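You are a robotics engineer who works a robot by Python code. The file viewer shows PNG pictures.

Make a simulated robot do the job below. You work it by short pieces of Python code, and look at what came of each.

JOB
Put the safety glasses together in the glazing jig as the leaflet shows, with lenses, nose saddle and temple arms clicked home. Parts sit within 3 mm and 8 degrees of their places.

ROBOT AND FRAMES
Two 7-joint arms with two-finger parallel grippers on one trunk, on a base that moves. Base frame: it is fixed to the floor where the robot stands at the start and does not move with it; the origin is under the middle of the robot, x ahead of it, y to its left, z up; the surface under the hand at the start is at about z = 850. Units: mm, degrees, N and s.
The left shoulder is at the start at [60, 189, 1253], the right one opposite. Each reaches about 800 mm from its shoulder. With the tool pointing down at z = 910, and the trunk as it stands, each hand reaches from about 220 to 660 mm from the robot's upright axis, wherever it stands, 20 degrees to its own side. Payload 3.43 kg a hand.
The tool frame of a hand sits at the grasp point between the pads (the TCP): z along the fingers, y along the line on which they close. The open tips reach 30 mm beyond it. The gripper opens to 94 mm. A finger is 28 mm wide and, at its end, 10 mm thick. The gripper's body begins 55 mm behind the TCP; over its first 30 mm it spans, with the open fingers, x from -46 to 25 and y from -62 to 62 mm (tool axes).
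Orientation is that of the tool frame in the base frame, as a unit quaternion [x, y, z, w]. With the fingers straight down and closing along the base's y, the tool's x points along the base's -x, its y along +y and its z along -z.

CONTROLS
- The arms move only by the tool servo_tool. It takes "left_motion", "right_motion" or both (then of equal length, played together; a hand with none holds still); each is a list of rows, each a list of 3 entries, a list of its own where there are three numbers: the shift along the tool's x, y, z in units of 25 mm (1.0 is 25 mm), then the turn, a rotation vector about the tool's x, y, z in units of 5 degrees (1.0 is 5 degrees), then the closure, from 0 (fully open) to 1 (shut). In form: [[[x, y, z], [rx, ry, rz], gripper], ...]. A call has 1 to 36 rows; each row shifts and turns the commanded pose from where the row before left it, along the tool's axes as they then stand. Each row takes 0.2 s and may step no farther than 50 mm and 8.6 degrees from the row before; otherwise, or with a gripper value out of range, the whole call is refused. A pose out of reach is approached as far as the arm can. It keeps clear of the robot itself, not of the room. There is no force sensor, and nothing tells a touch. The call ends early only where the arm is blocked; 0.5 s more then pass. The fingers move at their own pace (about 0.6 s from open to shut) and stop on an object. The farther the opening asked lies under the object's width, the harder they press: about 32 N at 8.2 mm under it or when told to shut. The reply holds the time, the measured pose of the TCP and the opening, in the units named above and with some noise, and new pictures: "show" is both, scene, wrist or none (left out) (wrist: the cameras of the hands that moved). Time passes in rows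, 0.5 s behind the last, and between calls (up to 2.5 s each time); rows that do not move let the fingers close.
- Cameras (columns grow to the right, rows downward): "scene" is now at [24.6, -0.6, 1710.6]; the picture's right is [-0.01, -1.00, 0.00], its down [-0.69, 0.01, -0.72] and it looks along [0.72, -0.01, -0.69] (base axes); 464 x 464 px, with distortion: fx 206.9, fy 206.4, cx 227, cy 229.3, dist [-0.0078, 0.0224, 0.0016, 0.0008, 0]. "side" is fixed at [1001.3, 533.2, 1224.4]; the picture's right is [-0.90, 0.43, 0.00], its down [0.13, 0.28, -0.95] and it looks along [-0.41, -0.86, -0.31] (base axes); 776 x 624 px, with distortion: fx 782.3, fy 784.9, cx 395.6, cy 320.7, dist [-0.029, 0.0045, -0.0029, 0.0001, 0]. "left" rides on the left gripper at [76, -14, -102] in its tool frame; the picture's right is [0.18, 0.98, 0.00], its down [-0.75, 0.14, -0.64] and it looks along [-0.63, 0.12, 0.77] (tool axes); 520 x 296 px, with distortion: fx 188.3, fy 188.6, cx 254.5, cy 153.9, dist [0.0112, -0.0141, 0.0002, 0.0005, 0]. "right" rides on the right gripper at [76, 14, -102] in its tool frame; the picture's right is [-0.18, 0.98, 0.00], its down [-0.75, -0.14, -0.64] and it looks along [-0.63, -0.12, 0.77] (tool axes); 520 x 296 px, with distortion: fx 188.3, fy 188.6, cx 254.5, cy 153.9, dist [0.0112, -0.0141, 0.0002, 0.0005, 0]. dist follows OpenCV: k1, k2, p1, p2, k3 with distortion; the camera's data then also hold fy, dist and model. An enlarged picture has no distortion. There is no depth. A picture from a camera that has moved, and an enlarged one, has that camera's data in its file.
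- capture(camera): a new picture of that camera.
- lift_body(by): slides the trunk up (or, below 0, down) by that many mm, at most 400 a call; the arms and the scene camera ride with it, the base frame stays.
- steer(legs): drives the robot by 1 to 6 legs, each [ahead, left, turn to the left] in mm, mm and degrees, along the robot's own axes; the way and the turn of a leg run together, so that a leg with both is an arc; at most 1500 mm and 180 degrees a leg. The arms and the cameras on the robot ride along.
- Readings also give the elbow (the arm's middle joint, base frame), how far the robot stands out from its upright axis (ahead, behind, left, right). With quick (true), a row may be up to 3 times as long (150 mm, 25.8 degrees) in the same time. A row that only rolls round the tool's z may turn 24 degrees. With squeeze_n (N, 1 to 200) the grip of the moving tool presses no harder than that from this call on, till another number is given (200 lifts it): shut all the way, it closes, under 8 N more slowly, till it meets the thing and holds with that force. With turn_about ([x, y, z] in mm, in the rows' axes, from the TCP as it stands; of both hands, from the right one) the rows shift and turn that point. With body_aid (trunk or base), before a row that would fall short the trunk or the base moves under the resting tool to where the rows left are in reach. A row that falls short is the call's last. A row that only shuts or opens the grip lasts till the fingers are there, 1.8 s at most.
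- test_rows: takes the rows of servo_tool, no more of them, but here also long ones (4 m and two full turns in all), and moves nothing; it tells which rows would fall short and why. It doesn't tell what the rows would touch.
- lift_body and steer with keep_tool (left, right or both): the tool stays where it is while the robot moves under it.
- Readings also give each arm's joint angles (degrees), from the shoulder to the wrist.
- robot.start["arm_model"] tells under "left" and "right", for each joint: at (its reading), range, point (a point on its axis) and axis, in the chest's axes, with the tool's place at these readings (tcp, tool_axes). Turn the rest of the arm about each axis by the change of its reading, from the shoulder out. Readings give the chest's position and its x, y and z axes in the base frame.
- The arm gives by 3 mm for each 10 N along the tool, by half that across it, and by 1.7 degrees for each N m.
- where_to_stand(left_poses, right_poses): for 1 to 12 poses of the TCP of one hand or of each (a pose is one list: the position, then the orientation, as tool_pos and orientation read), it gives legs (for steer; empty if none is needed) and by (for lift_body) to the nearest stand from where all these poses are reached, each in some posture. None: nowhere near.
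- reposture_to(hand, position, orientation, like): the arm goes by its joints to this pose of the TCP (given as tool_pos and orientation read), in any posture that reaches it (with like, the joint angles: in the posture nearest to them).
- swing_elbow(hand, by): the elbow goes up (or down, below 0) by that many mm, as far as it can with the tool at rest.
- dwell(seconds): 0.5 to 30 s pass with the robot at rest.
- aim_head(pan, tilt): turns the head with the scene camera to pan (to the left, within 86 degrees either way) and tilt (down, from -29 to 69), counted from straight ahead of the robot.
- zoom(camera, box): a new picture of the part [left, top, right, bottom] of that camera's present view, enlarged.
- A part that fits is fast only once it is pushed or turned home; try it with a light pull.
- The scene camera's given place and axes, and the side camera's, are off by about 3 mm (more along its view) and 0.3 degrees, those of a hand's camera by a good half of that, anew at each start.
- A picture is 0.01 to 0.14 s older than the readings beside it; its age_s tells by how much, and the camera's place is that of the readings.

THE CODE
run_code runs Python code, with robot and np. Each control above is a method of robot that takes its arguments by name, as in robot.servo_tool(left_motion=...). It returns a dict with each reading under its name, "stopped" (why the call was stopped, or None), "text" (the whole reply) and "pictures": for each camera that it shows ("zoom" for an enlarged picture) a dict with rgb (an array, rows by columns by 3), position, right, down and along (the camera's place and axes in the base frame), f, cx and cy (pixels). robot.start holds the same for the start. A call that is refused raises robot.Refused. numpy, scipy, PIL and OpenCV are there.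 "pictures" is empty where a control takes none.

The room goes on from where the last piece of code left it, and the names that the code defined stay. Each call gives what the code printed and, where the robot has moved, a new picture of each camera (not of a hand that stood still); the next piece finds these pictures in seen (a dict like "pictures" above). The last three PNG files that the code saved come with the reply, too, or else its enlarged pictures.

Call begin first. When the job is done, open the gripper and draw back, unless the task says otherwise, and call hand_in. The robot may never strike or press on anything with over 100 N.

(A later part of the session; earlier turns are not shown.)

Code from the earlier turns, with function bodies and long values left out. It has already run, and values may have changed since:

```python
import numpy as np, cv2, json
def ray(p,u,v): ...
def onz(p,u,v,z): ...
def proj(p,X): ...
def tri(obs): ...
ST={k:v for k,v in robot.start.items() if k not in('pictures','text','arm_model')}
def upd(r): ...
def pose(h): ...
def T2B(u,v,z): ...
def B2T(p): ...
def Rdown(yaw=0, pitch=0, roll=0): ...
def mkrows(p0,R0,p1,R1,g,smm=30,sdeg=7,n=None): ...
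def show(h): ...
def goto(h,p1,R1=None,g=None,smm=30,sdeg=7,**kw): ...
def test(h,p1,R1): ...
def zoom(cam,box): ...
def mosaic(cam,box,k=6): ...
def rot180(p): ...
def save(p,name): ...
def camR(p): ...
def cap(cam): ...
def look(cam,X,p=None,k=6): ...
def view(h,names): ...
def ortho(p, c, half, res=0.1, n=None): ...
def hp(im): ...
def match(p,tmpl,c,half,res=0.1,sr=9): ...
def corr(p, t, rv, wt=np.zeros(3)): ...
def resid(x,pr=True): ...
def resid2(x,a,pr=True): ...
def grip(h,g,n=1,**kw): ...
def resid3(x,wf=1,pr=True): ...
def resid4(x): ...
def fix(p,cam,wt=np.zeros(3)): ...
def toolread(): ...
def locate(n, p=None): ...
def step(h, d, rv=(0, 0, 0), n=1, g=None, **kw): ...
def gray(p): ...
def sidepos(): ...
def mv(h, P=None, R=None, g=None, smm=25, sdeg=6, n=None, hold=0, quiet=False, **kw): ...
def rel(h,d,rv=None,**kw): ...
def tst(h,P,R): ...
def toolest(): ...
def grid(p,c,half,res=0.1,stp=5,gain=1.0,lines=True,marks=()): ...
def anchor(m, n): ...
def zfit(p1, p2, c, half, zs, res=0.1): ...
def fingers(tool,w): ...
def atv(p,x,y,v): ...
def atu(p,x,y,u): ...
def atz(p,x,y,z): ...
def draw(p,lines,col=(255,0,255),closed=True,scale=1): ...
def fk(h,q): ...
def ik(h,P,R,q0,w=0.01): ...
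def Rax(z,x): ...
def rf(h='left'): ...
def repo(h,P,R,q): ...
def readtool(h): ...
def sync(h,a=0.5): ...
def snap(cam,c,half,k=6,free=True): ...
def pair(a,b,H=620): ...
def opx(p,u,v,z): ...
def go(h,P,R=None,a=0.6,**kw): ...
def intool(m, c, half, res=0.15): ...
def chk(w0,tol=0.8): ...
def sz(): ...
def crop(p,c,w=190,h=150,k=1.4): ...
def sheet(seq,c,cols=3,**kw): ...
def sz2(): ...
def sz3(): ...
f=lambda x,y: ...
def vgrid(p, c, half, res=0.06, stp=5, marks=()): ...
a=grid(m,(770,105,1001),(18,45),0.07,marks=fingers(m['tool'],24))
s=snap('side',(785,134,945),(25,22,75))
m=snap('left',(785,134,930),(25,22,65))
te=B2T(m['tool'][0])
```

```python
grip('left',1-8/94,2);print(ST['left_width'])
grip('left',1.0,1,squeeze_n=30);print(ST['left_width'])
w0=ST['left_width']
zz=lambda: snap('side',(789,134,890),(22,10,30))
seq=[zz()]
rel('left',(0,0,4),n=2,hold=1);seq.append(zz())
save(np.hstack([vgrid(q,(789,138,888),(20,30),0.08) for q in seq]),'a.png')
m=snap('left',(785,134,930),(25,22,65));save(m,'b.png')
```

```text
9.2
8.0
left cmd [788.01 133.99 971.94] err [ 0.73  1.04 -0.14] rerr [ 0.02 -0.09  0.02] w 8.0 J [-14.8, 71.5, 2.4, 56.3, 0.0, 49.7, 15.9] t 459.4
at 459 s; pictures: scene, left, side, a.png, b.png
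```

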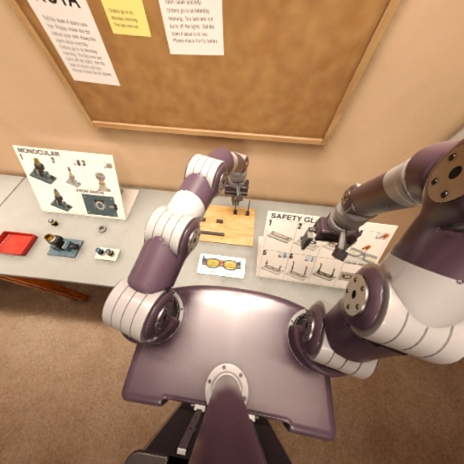

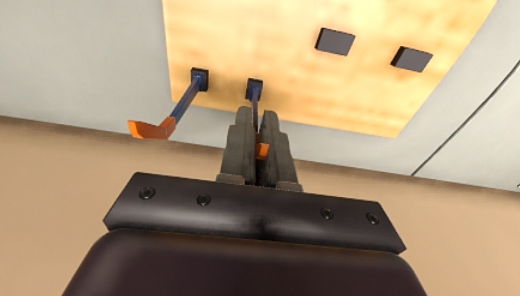

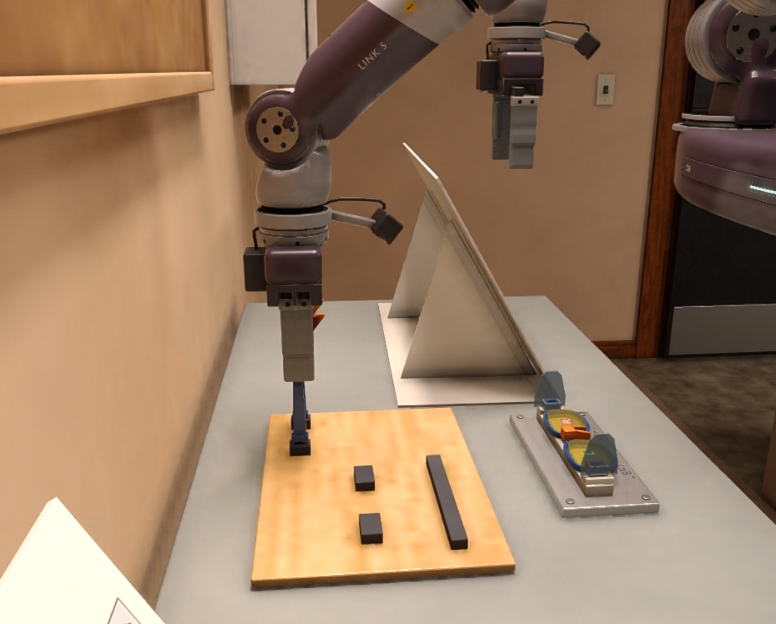

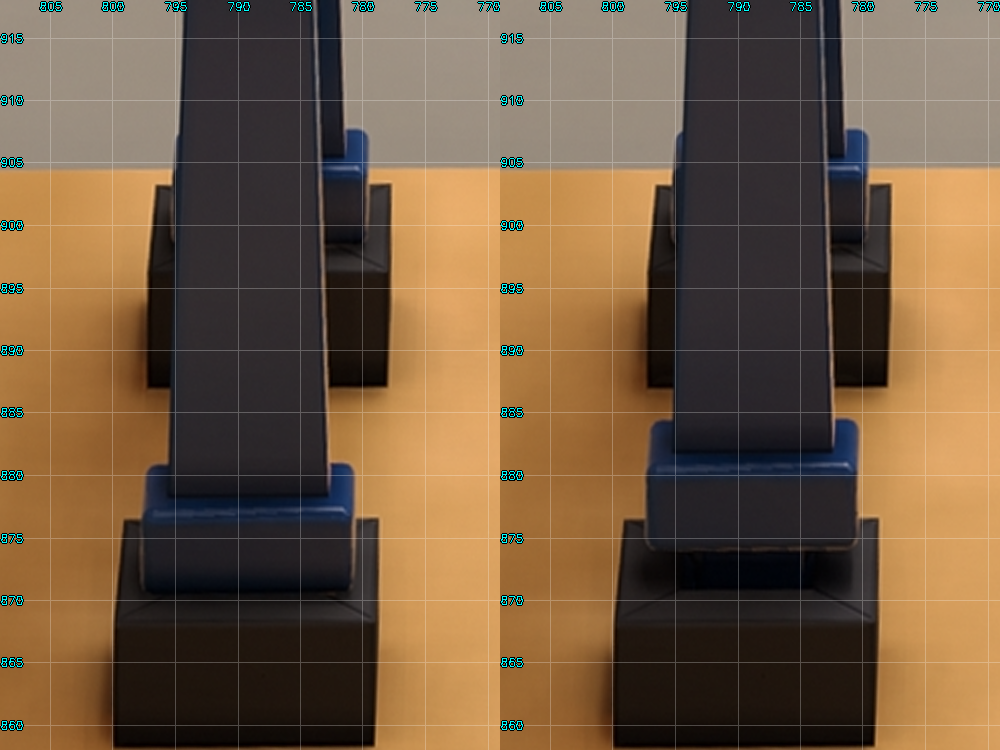

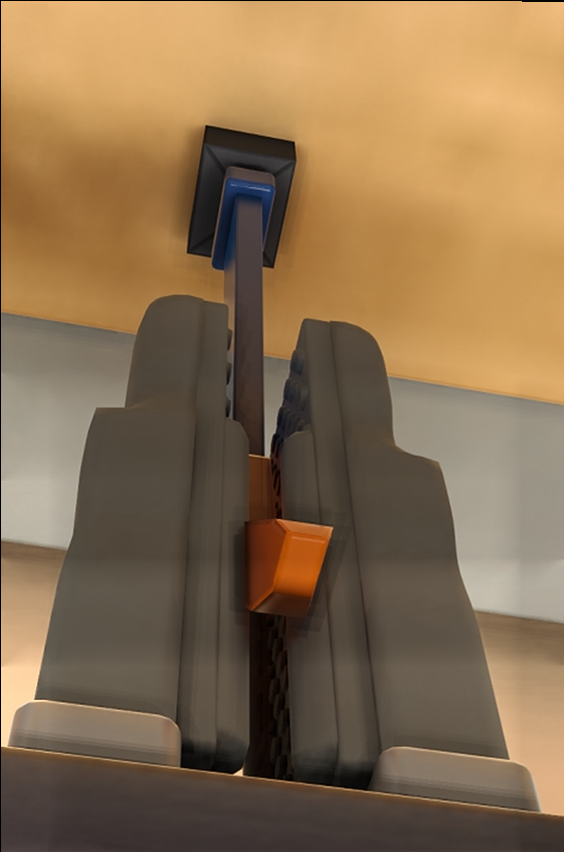

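```python
seq=[]
rel('left',(0,0,3),n=2,hold=1);seq.append(zz())
upd(robot.dwell(seconds=4));seq.append(zz());print(ST['left_width'])
save(np.hstack([vgrid(q,(789,136,880),(16,20),0.05) for q in seq]),'a.png')
```

```text
left cmd [788.01 133.99 974.94] err [ 0.86  0.13 -1.24] rerr [ 0.02 -0.09  0.02] w 8.0 J [-14.8, 71.2, 2.3, 56.4, 0.0, 50.0, 15.9] t 460.1
8.0
at 464 s; pictures: scene, side, a.png
```

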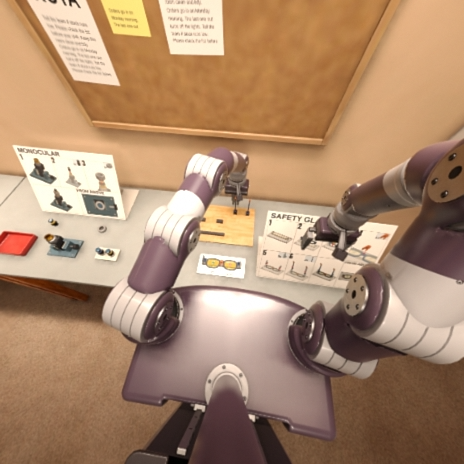

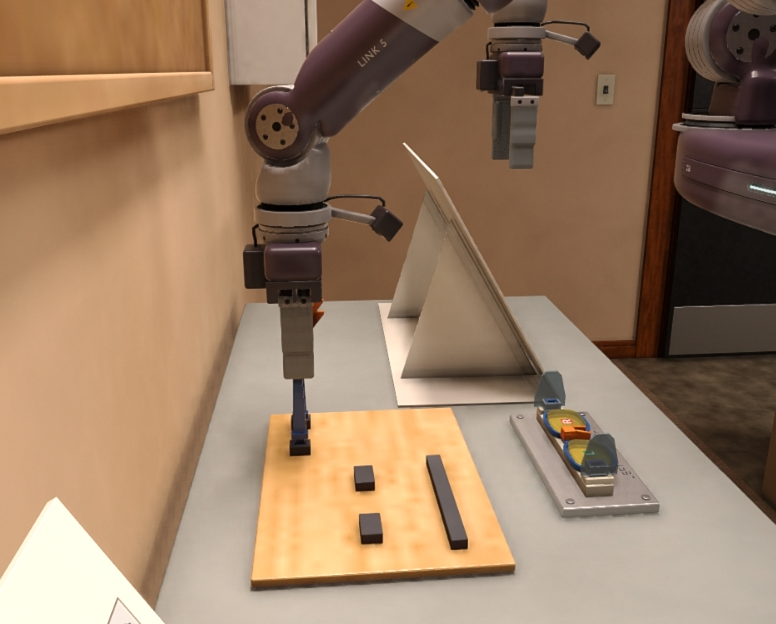

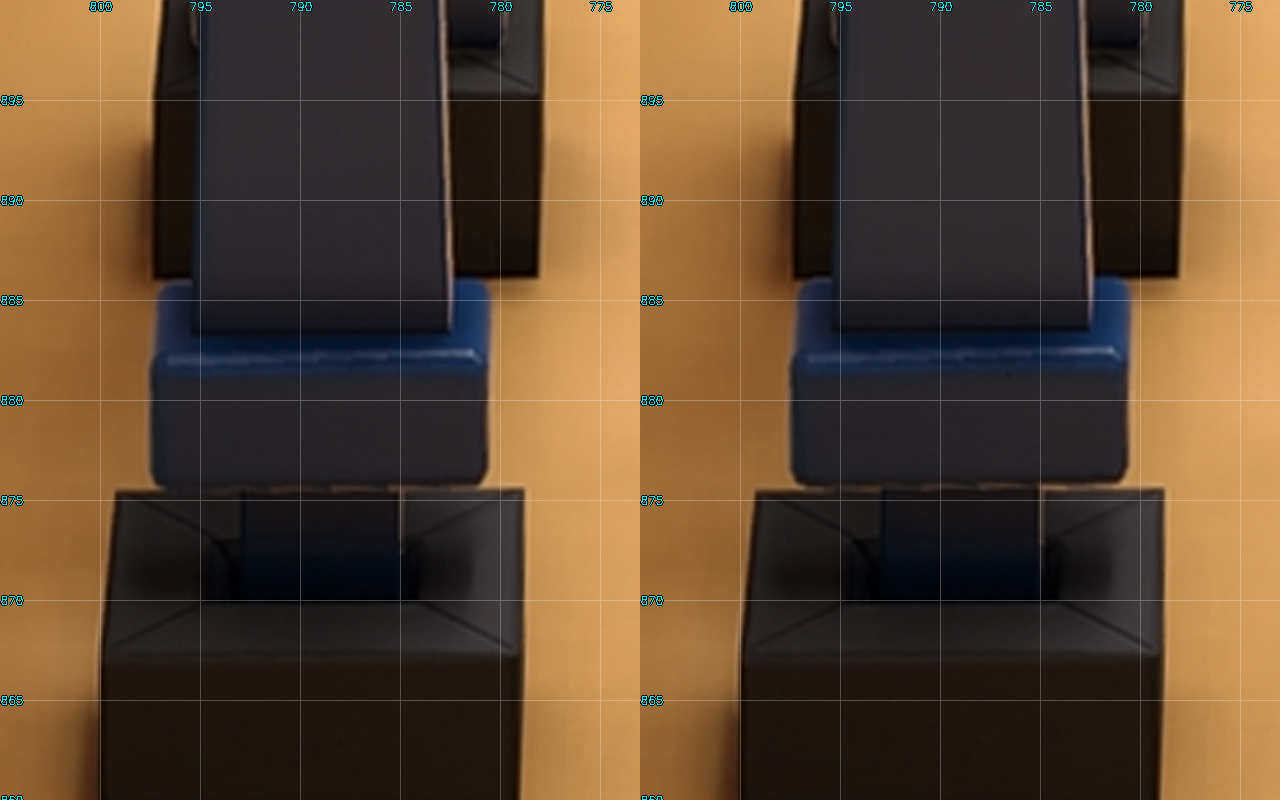

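```python
seq=[]
rel('left',(0,0,12),n=3,hold=1);seq.append(zz());chk(8.0)
upd(robot.dwell(seconds=2));seq.append(zz());print(ST['left_width'])
save(np.hstack([vgrid(q,(789,136,885),(16,20),0.05) for q in seq]),'a.png')
mA=snap('left',(785,134,945),(25,22,65));print(B2T(mA['tool'][0]))
save(pair(mA,grid(mA,(785,134,B2T(mA['tool'][0])[2]-90.5),(16,14),0.05),640),'b.png')
```

```text
left cmd [788.01 133.99 986.94] err [-1.16  1.84 -1.04] rerr [ 0.02 -0.09  0.02] w 8.0 J [-14.7, 69.5, 2.3, 57.5, 0.0, 50.7, 15.9] t 465.0
8.0
[787.54 134.7  986.67]
at 467 s; pictures: scene, left, side, a.png, b.png
```

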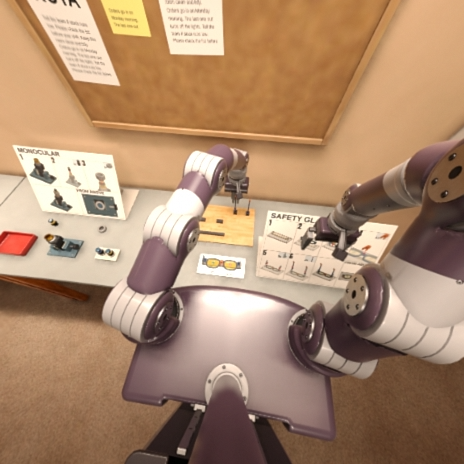

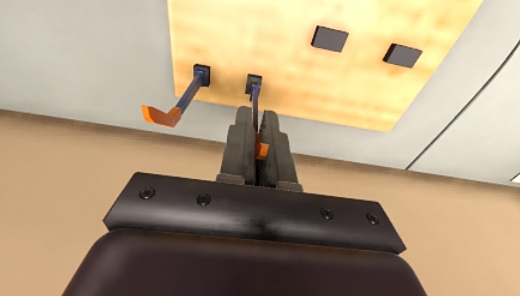

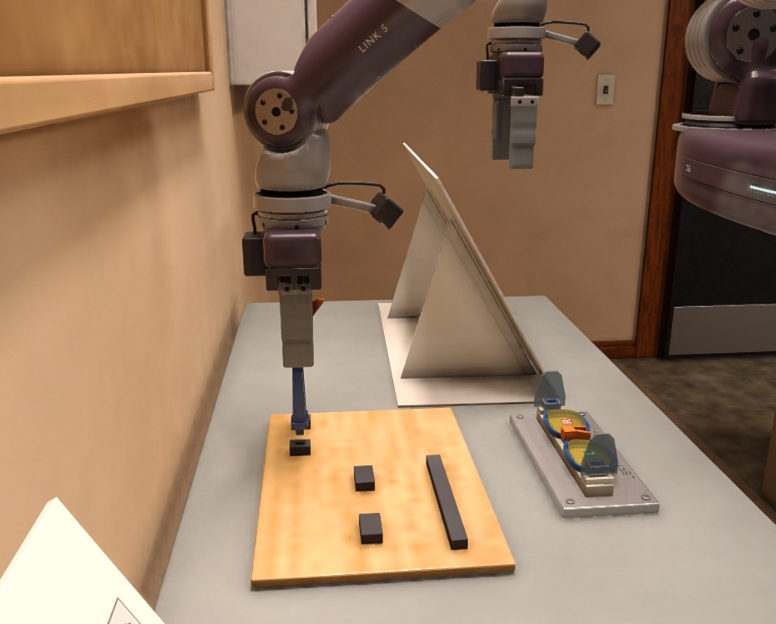

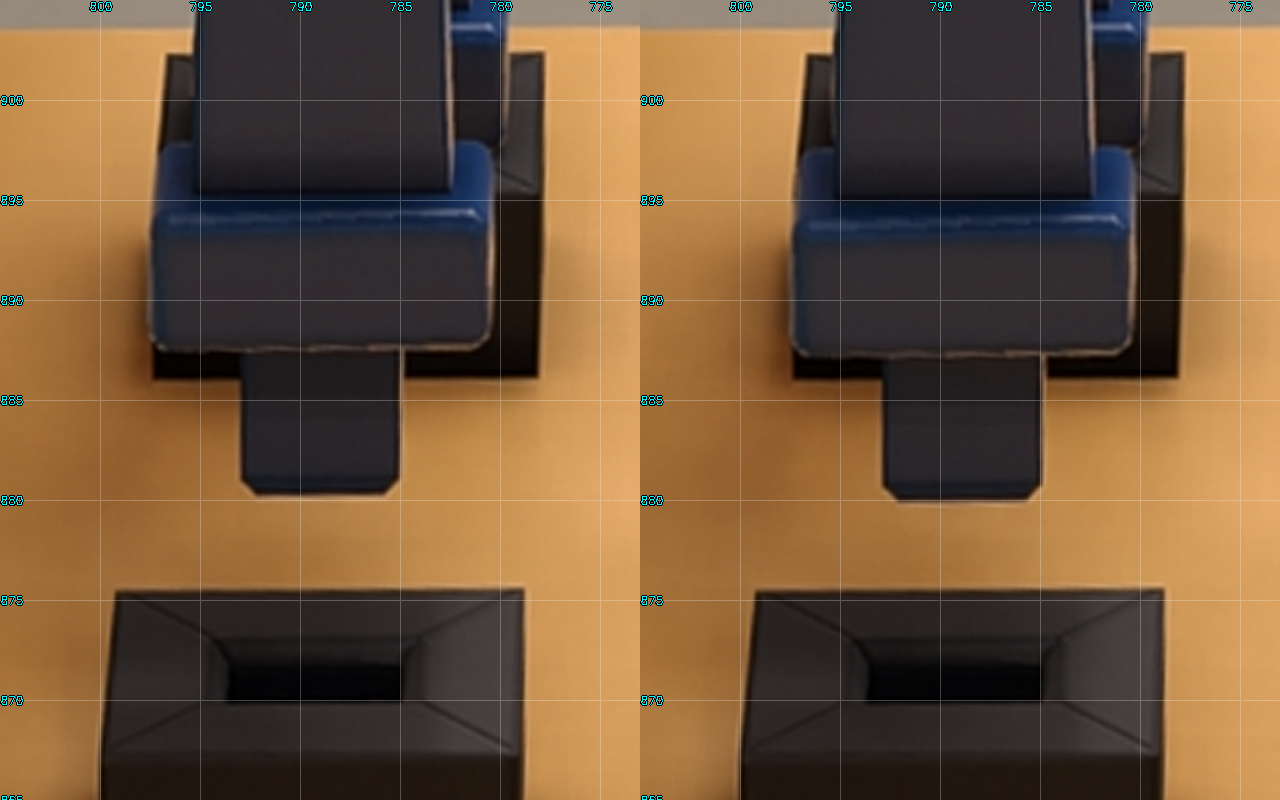

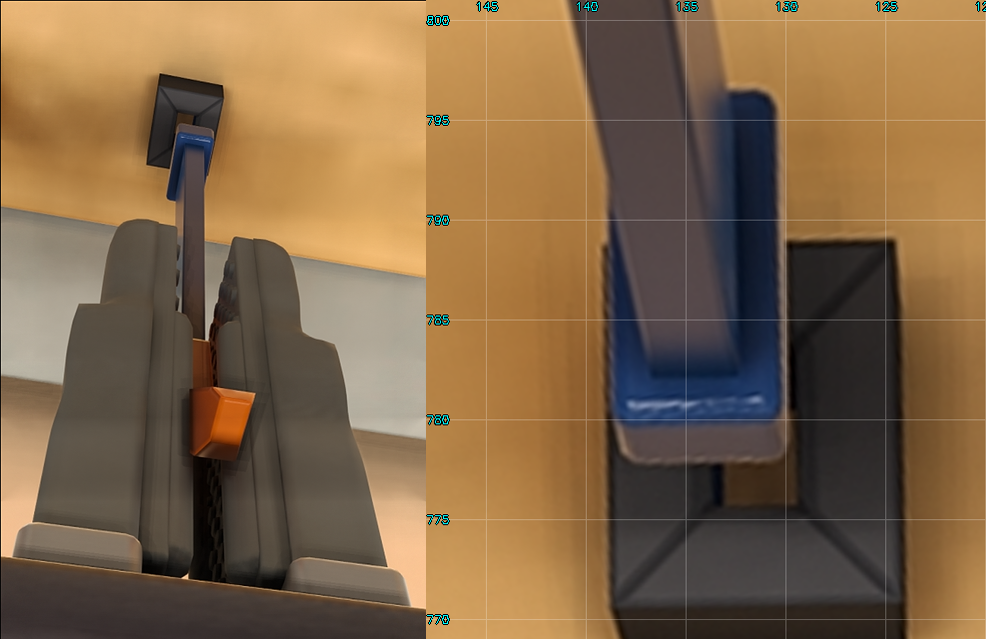

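```python
rel('left',(0,0,23),n=3);chk(8.0)
mv('left',(720,134,1010),Rdown(0.8,0),smm=12);chk(8.0)
mv('left',(580,96,1010),Rdown(0.8,0),smm=12);chk(8.0)
go('left',(560,95,1008),Rdown(0.8,0),smm=8,hold=1);chk(8.0)
m=snap('left',(540,92,900),(40,20,20));te=B2T(m['tool'][0]);print(te)
s=snap('side',(540,92,905),(40,20,30))
save(np.hstack([grid(m,(520,90,887),(16,14),0.05),grid(m,(560,95,te[2]-91),(16,14),0.05)]),'a.png')
save(vgrid(s,(540,95,900),(38,25),0.06),'b.png')
```

```text
left cmd [ 788.01  133.99 1009.94] err [ 0.2   1.06 -2.54] rerr [0.11 0.04 0.02] w 8.0 J [-14.8, 66.9, 1.9, 58.6, 0.0, 52.5, 16.0] t 468.1
left cmd [ 720.  134. 1010.] err [-1.35  2.29 -0.1 ] rerr [ 0.13 -0.09  0.05] w 8.0 J [-16.7, 51.6, 10.7, 79.3, -0.1, 38.4, 17.9] t 469.7
left cmd [ 580.   96. 1010.] err [-0.58  1.9  -0.5 ] rerr [ 0.02 -0.11  0.05] w 8.0 J [-29.1, 33.5, 22.0, 104.8, -0.2, 19.6, 30.3] t 472.7
left to [ 560.   95. 1008.] err [ 0.35  1.37 -1.46] rerr [0.1  0.08 0.08] w 8.0 J [-30.8, 31.9, 23.5, 107.6, -0.1, 17.0, 32.0] t 473.9
[ 560.3    96.15 1006.78]
at 474 s; pictures: scene, left, side, a.png, b.png
```

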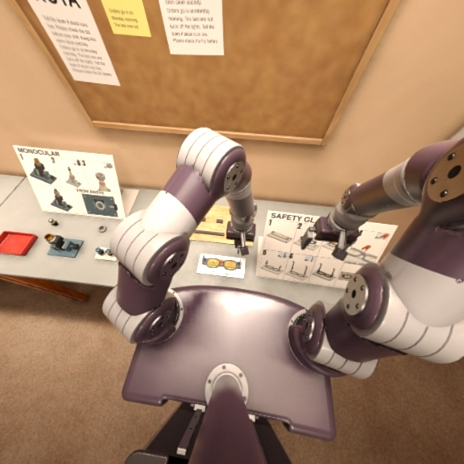

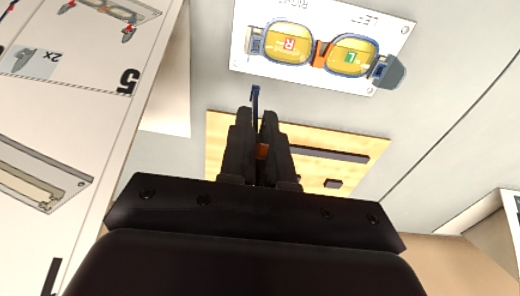

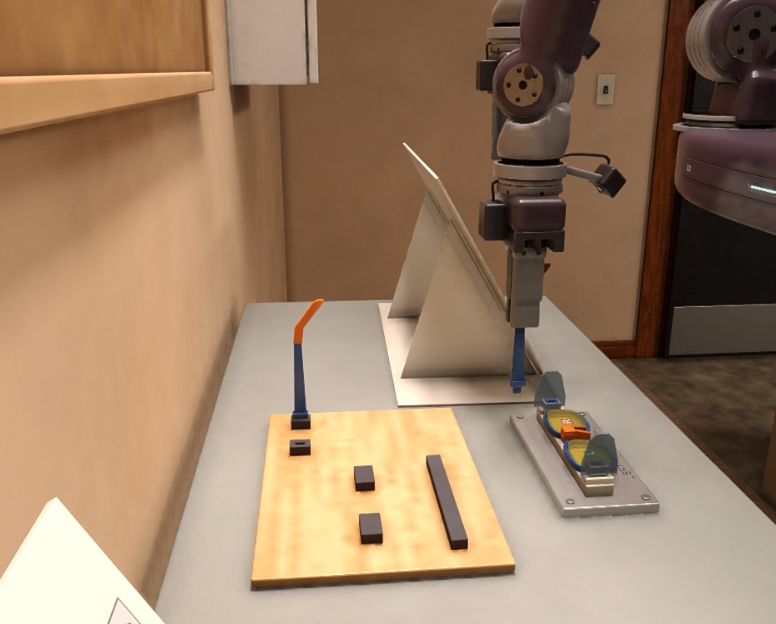

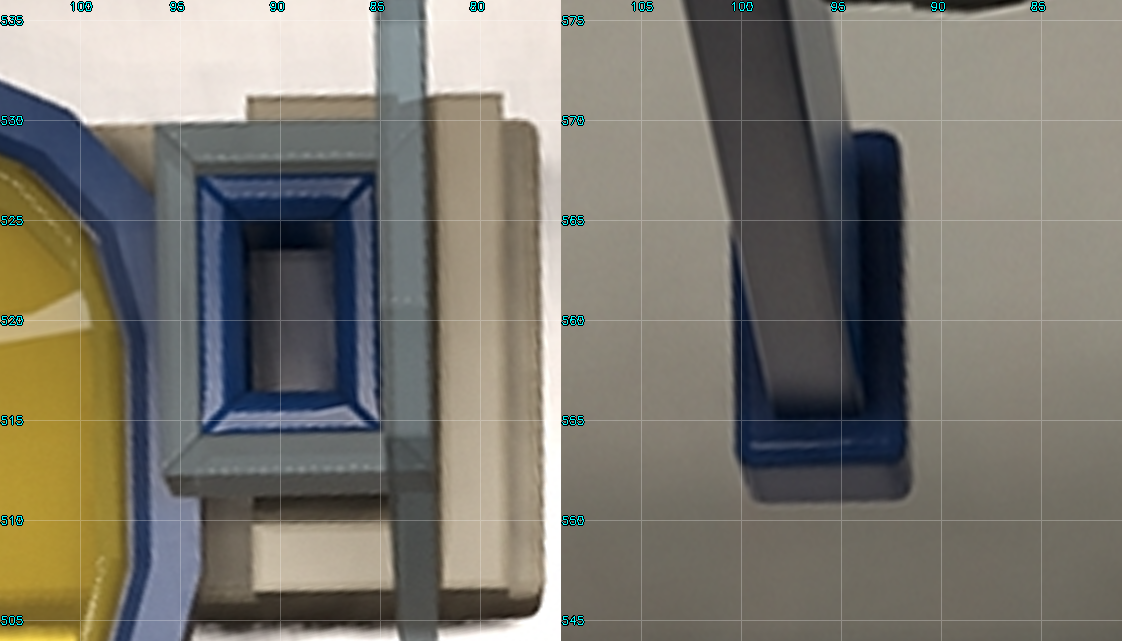

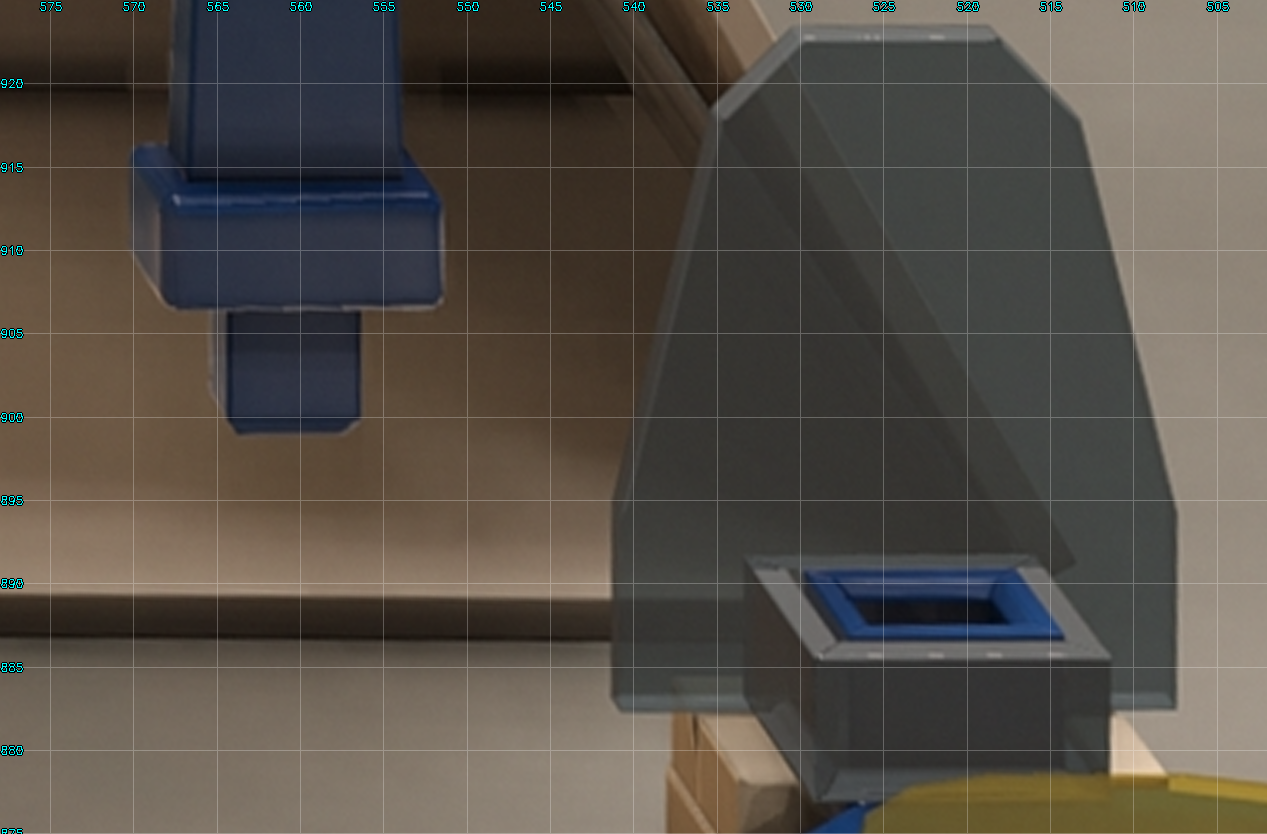

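```python
rel('left',(-40.5,-3.5,-4),n=6,hold=1);chk(8.0)
def tview(c,zoff=91,vs=None):
    m=snap('left',(c[0],c[1],900),(20,20,18));te=B2T(m['tool'][0]);print('tool',te)
    s=snap('side',(c[0],c[1],900),(24,20,25))
    a=grid(m,(c[0],c[1],887),(15,12),0.05);b=grid(m,(c[0],c[1],te[2]-zoff),(15,12),0.05)
    save(np.hstack([a,b]),'a.png')
    save(vgrid(s,(c[0],c[1]+2 if vs is None else vs,898),(22,20),0.05),'b.png')
    return m,s
m,s=tview((520,90))
```

```text
left cmd [ 519.71   92.32 1003.13] err [2.15 0.07 1.57] rerr [ 0.07 -0.14 -0.  ] w 8.0 J [-35.0, 28.4, 26.4, 113.1, -0.1, 12.1, 36.2] t 475.6
tool [ 520.42   92.88 1004.01]
at 476 s; pictures: scene, left, side, a.png, b.png
```

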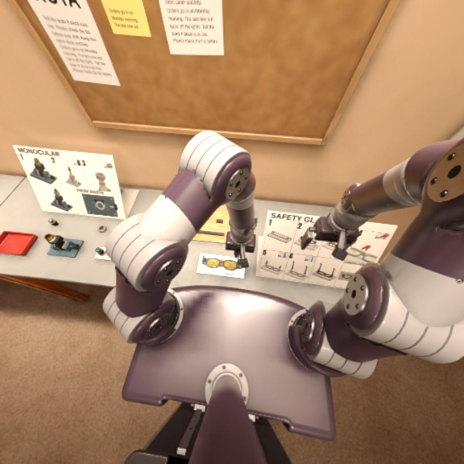

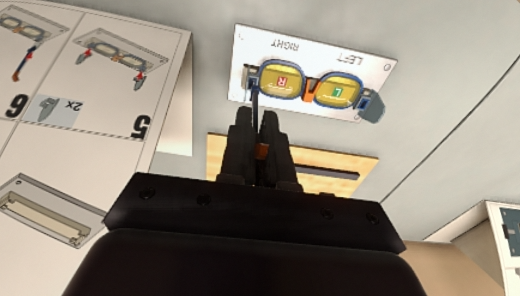

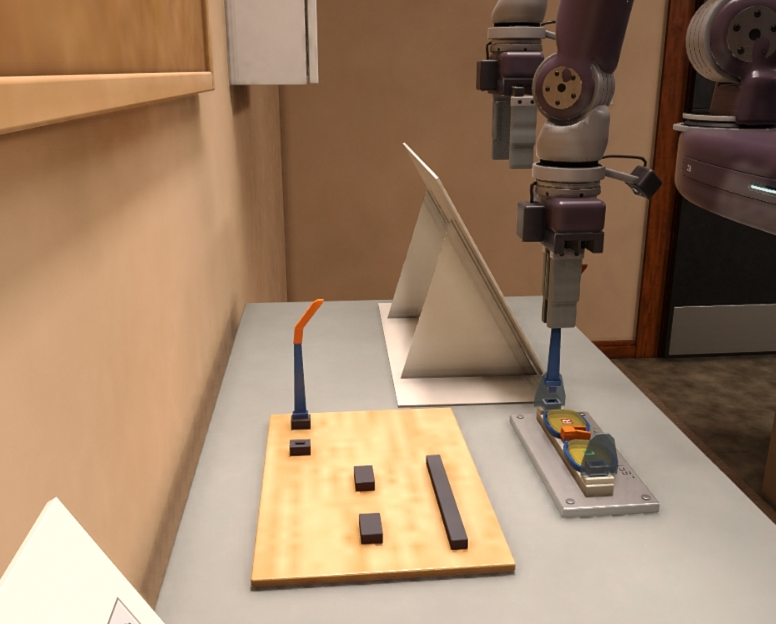

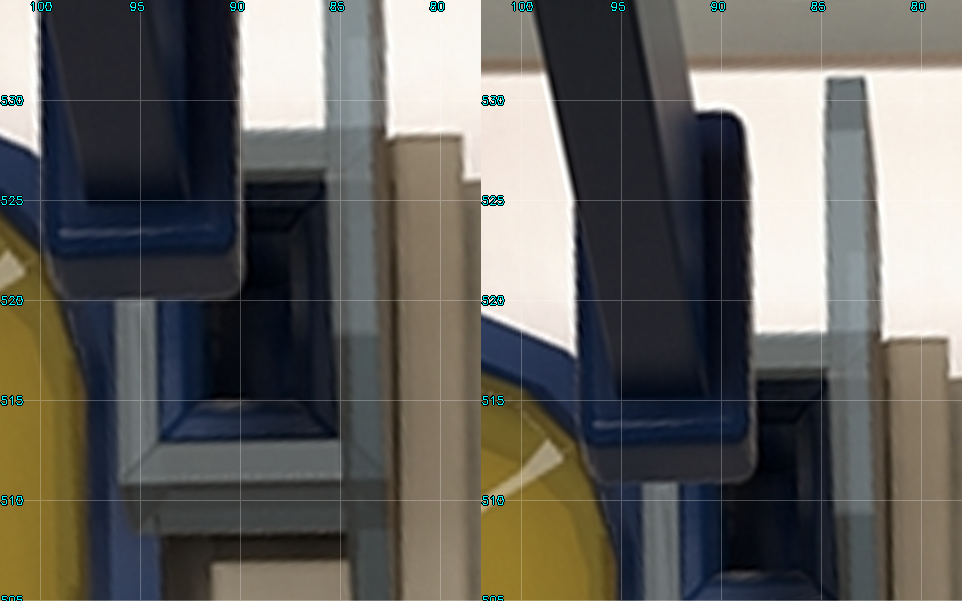

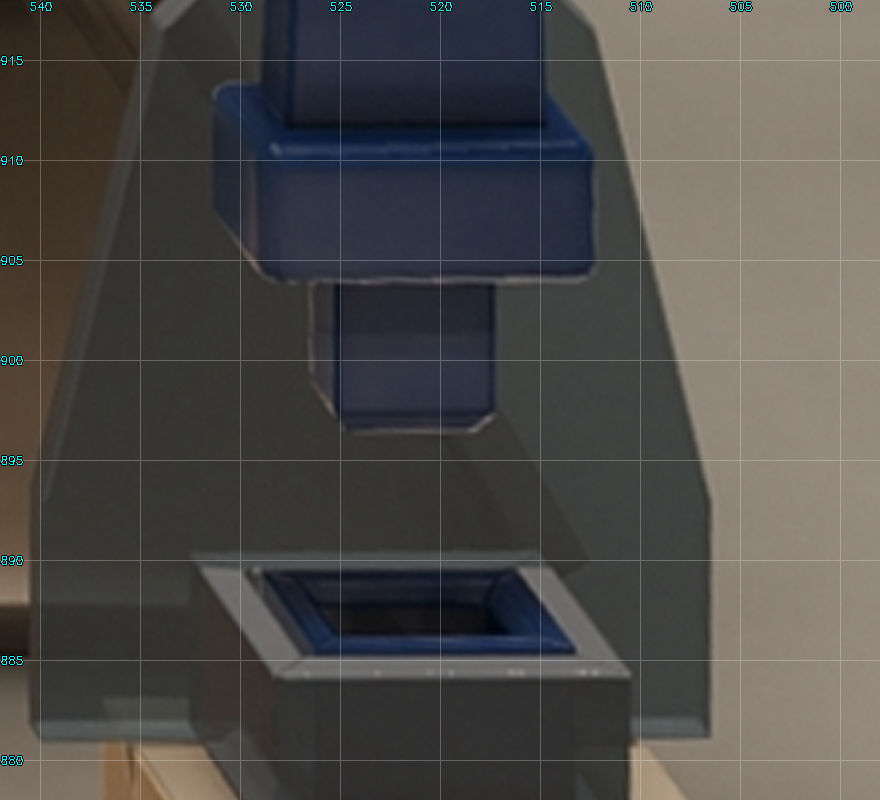

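```python
rel('left',(-1.7,-3.1,-2),n=2);rel('left',(0,0,-5),n=2,hold=1);chk(8.0)
m,s=tview((520,90),vs=91.5)
```

```text
left cmd [ 518.01   89.22 1001.13] err [0.66 1.13 0.87] rerr [ 0.05 -0.03 -0.  ] w 8.0 J [-35.7, 29.0, 26.6, 112.8, -0.1, 11.7, 37.0] t 476.5
left cmd [518.01  89.22 996.13] err [ 1.64 -1.81  0.07] rerr [ 0.07 -0.14 -0.  ] w 8.0 J [-35.8, 29.8, 26.9, 112.3, -0.2, 11.0, 37.1] t 477.2
tool [518.6   88.79 996.19]
at 477 s; pictures: scene, left, side, a.png, b.png
```

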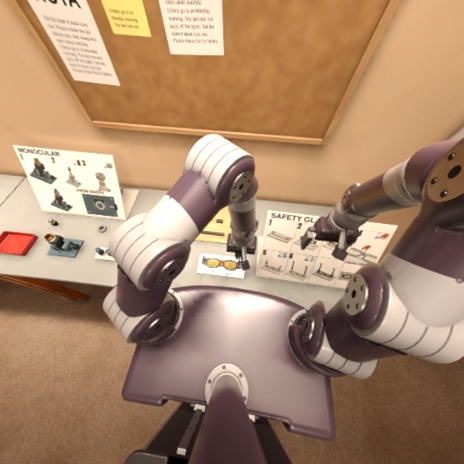

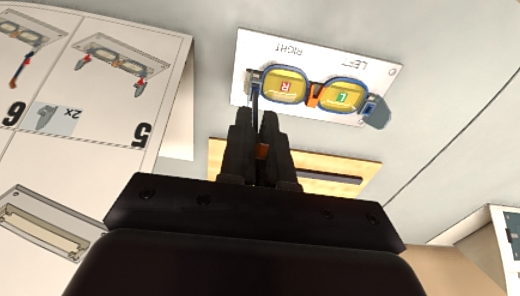

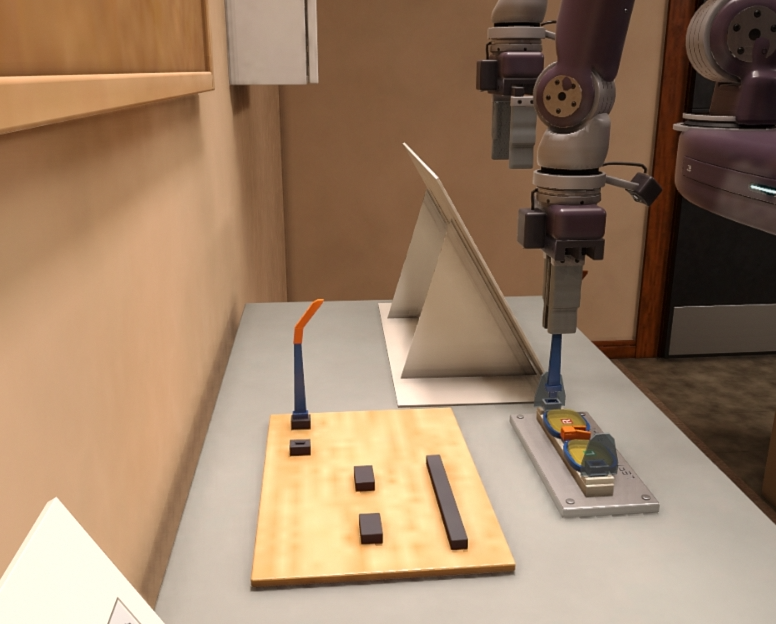

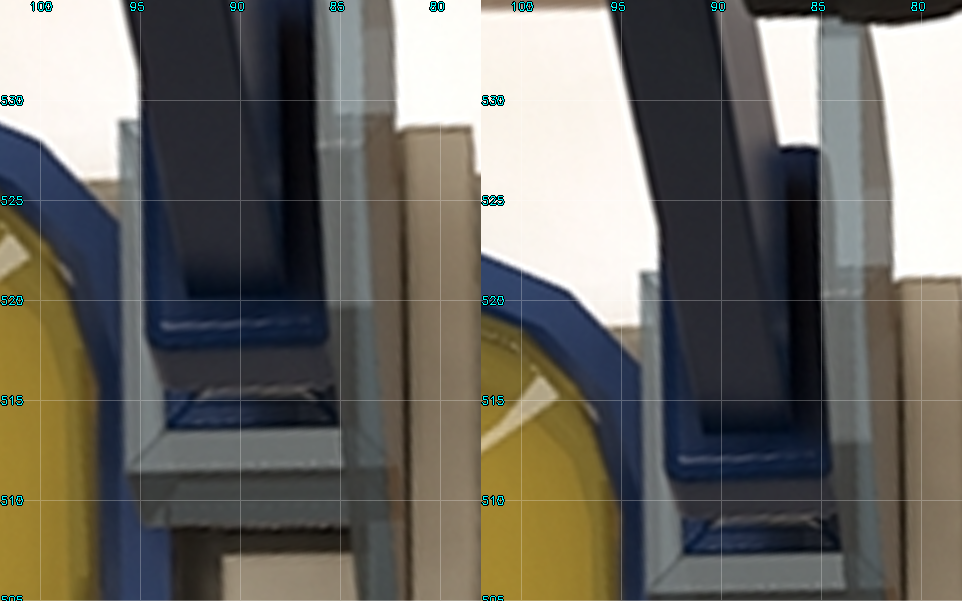

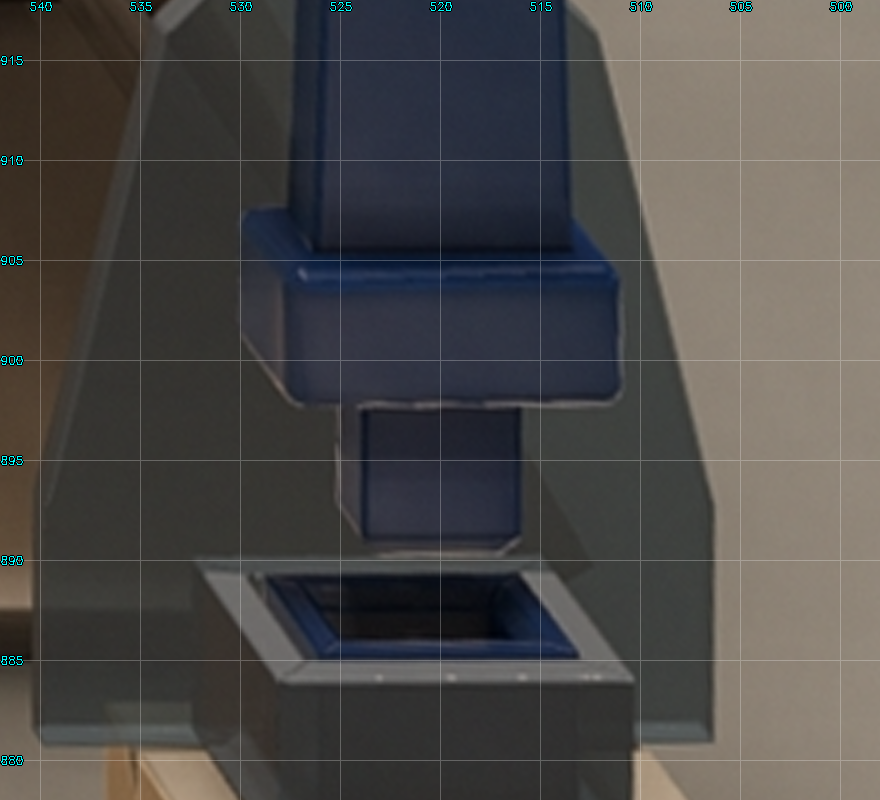

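```python
seq=[]
rel('left',(0.5,0.5,-3.5),n=2,hold=1);seq.append(sz());chk(8.0)
rel('left',(0,0,-3),n=2,hold=1);seq.append(sz());chk(8.0)
save(np.hstack([vgrid(q,(521,91.5,893),(17,18),0.05) for q in seq]),'a.png')
```

```text
left cmd [518.51  89.72 992.63] err [0.74 1.06 0.37] rerr [-0.06 -0.05 -0.  ] w 8.0 J [-35.6, 30.3, 27.2, 112.1, -0.1, 10.5, 36.9] t 478.1
left cmd [518.51  89.72 989.63] err [-0.25  0.59  0.57] rerr [ 0.14  0.11 -0.13] w 8.0 J [-35.7, 30.5, 27.4, 112.1, -0.2, 10.0, 37.1] t 478.8
at 479 s; pictures: scene, left, side, a.png
```

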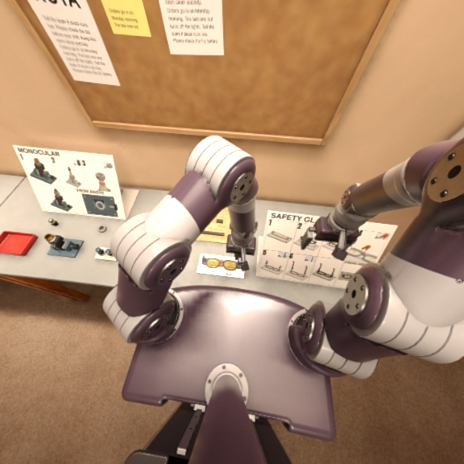

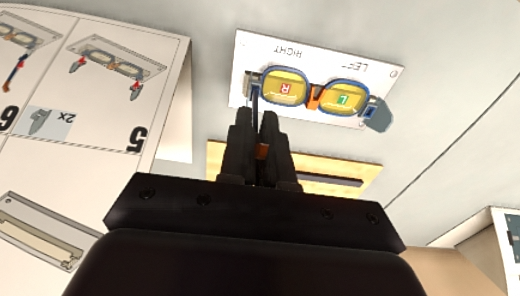

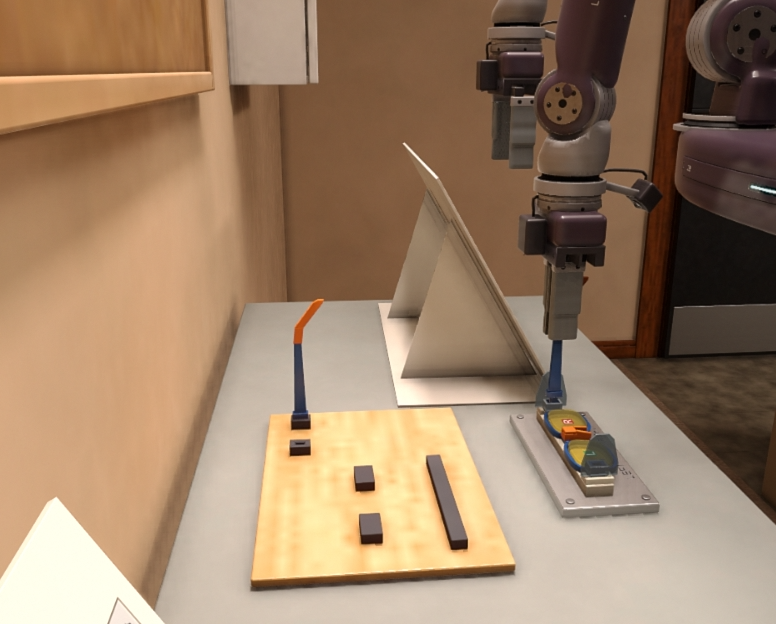

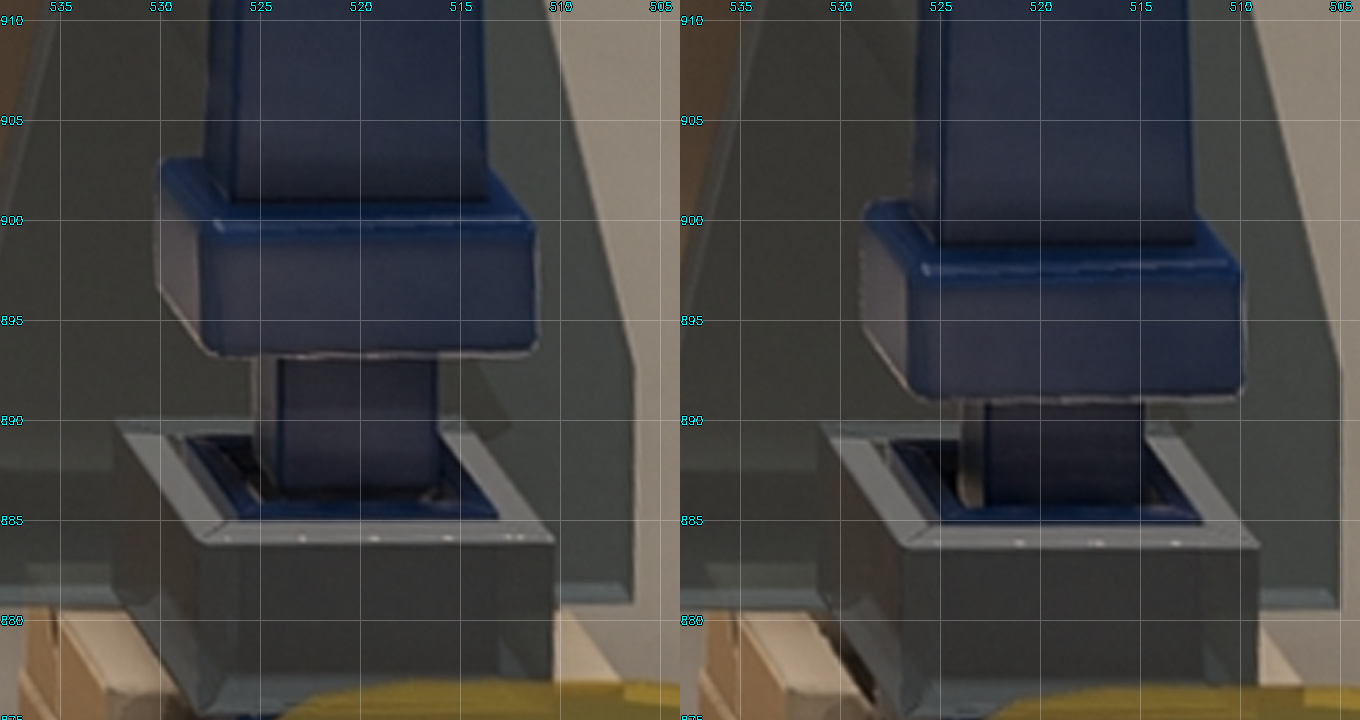

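```python
seq=[]
rel('left',(0.8,0,-3),n=2,hold=1);seq.append(sz());chk(8.0)
rel('left',(0,0,-3),n=2,hold=1);seq.append(sz());chk(8.0)
save(np.hstack([vgrid(q,(521,91.5,893),(17,18),0.05) for q in seq]),'a.png')
s=snap('side',(515,90,950),(30,10,75));save(vgrid(s,(515,91.5,950),(32,78),0.18),'b.png')
```

```text
left cmd [519.31  89.72 986.63] err [-1.56 -0.35  0.37] rerr [ 0.14  0.11 -0.13] w 8.0 J [-35.7, 31.2, 27.6, 111.5, -0.1, 9.7, 36.9] t 479.7
left cmd [519.31  89.72 983.63] err [-0.46  0.7   0.47] rerr [-0.02 -0.27 -0.  ] w 8.0 J [-35.8, 31.4, 27.8, 111.5, -0.7, 9.2, 37.7] t 480.5
at 481 s; pictures: scene, left, side, a.png, b.png
```

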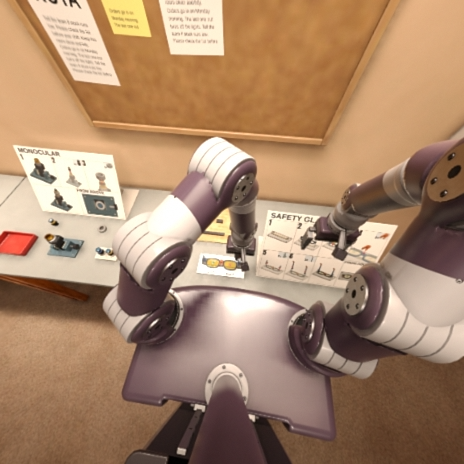

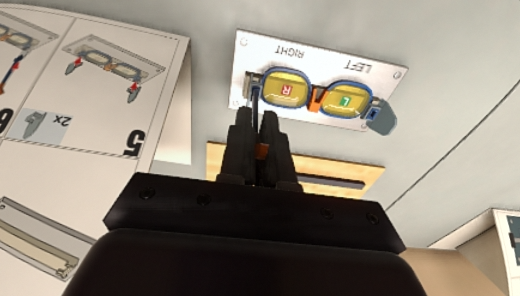

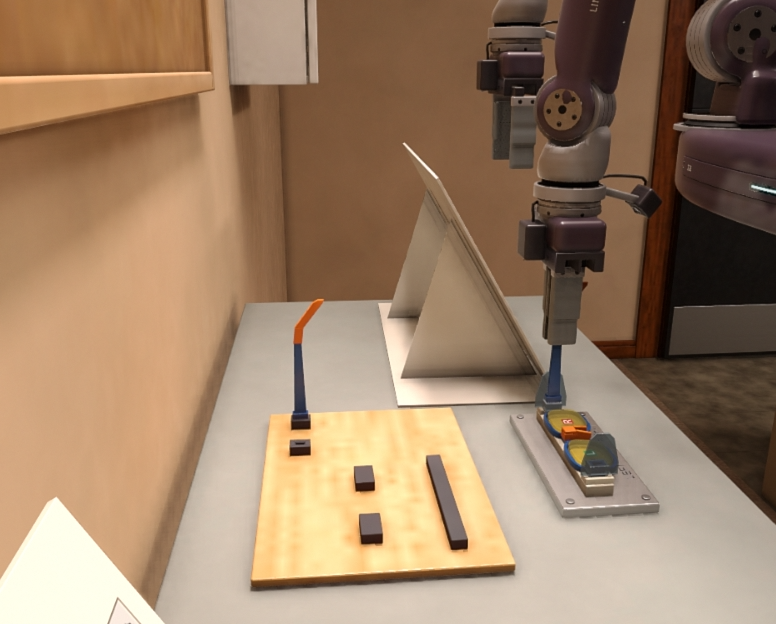

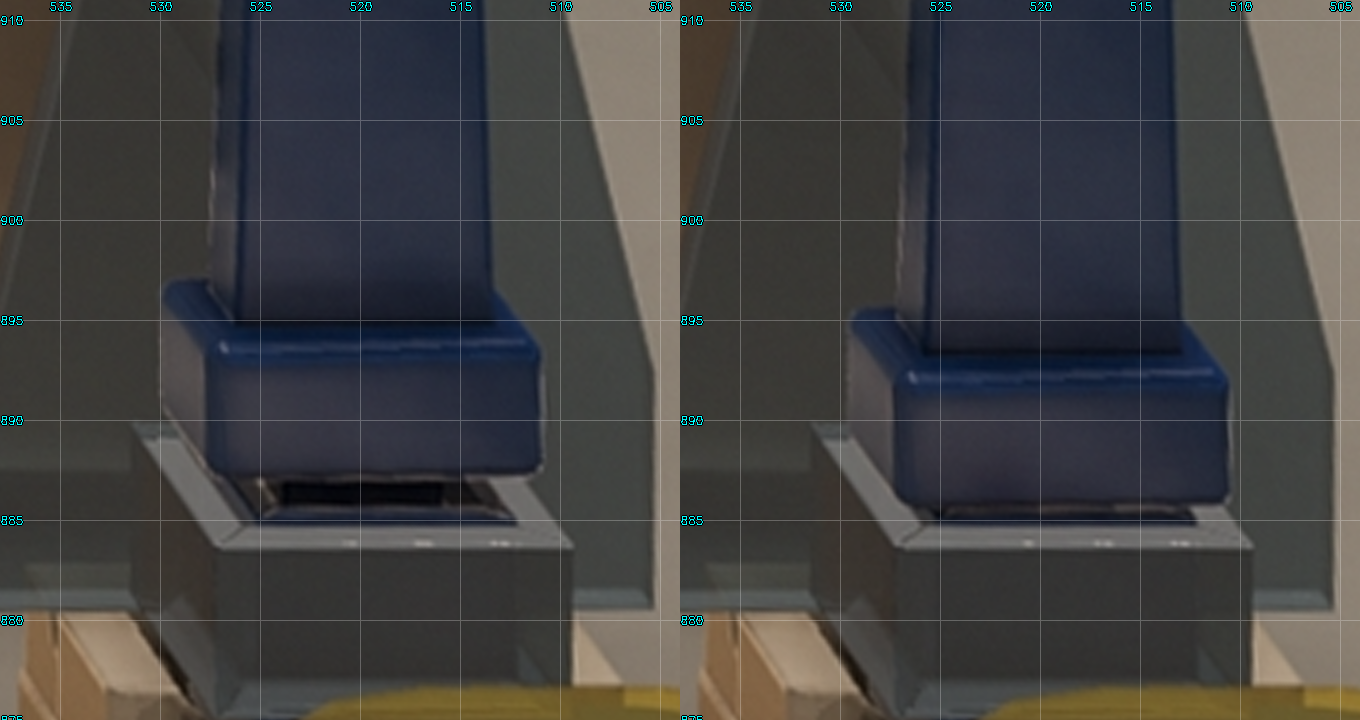

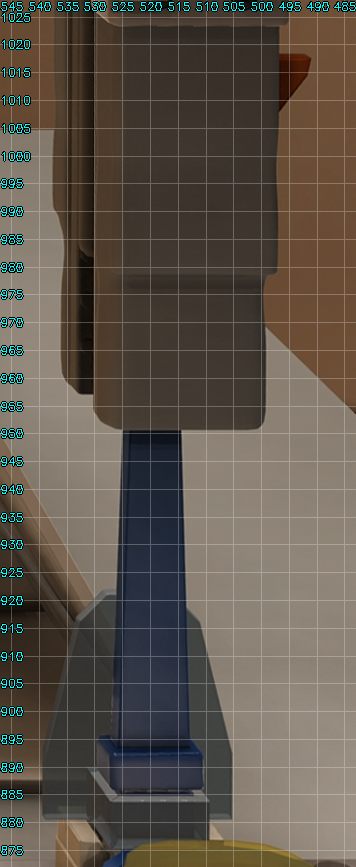

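```python
seq=[]
rel('left',(0,0,-2),n=2,hold=1);seq.append(sz());chk(8.0)
rel('left',(0,0,-2),n=2,hold=1);seq.append(sz());chk(8.0)
save(np.hstack([vgrid(q,(521,91.5,893),(17,18),0.05) for q in seq]),'a.png')
s=snap('side',(515,90,950),(30,10,75));save(vgrid(s,(515,91.5,950),(32,78),0.18),'b.png')
```

```text
left cmd [519.31  89.72 981.63] err [-1.   -0.14  2.87] rerr [ 0.16 -0.01 -0.11] w 8.0 J [-35.9, 31.6, 27.7, 111.1, -0.7, 9.7, 37.8] t 481.2
left cmd [519.31  89.72 979.63] err [-1.23  0.2   4.87] rerr [-0.04 -0.16 -0.  ] w 8.0 J [-35.8, 31.6, 27.7, 111.2, -0.2, 9.5, 37.1] t 481.9
at 482 s; pictures: scene, side, a.png, b.png
```

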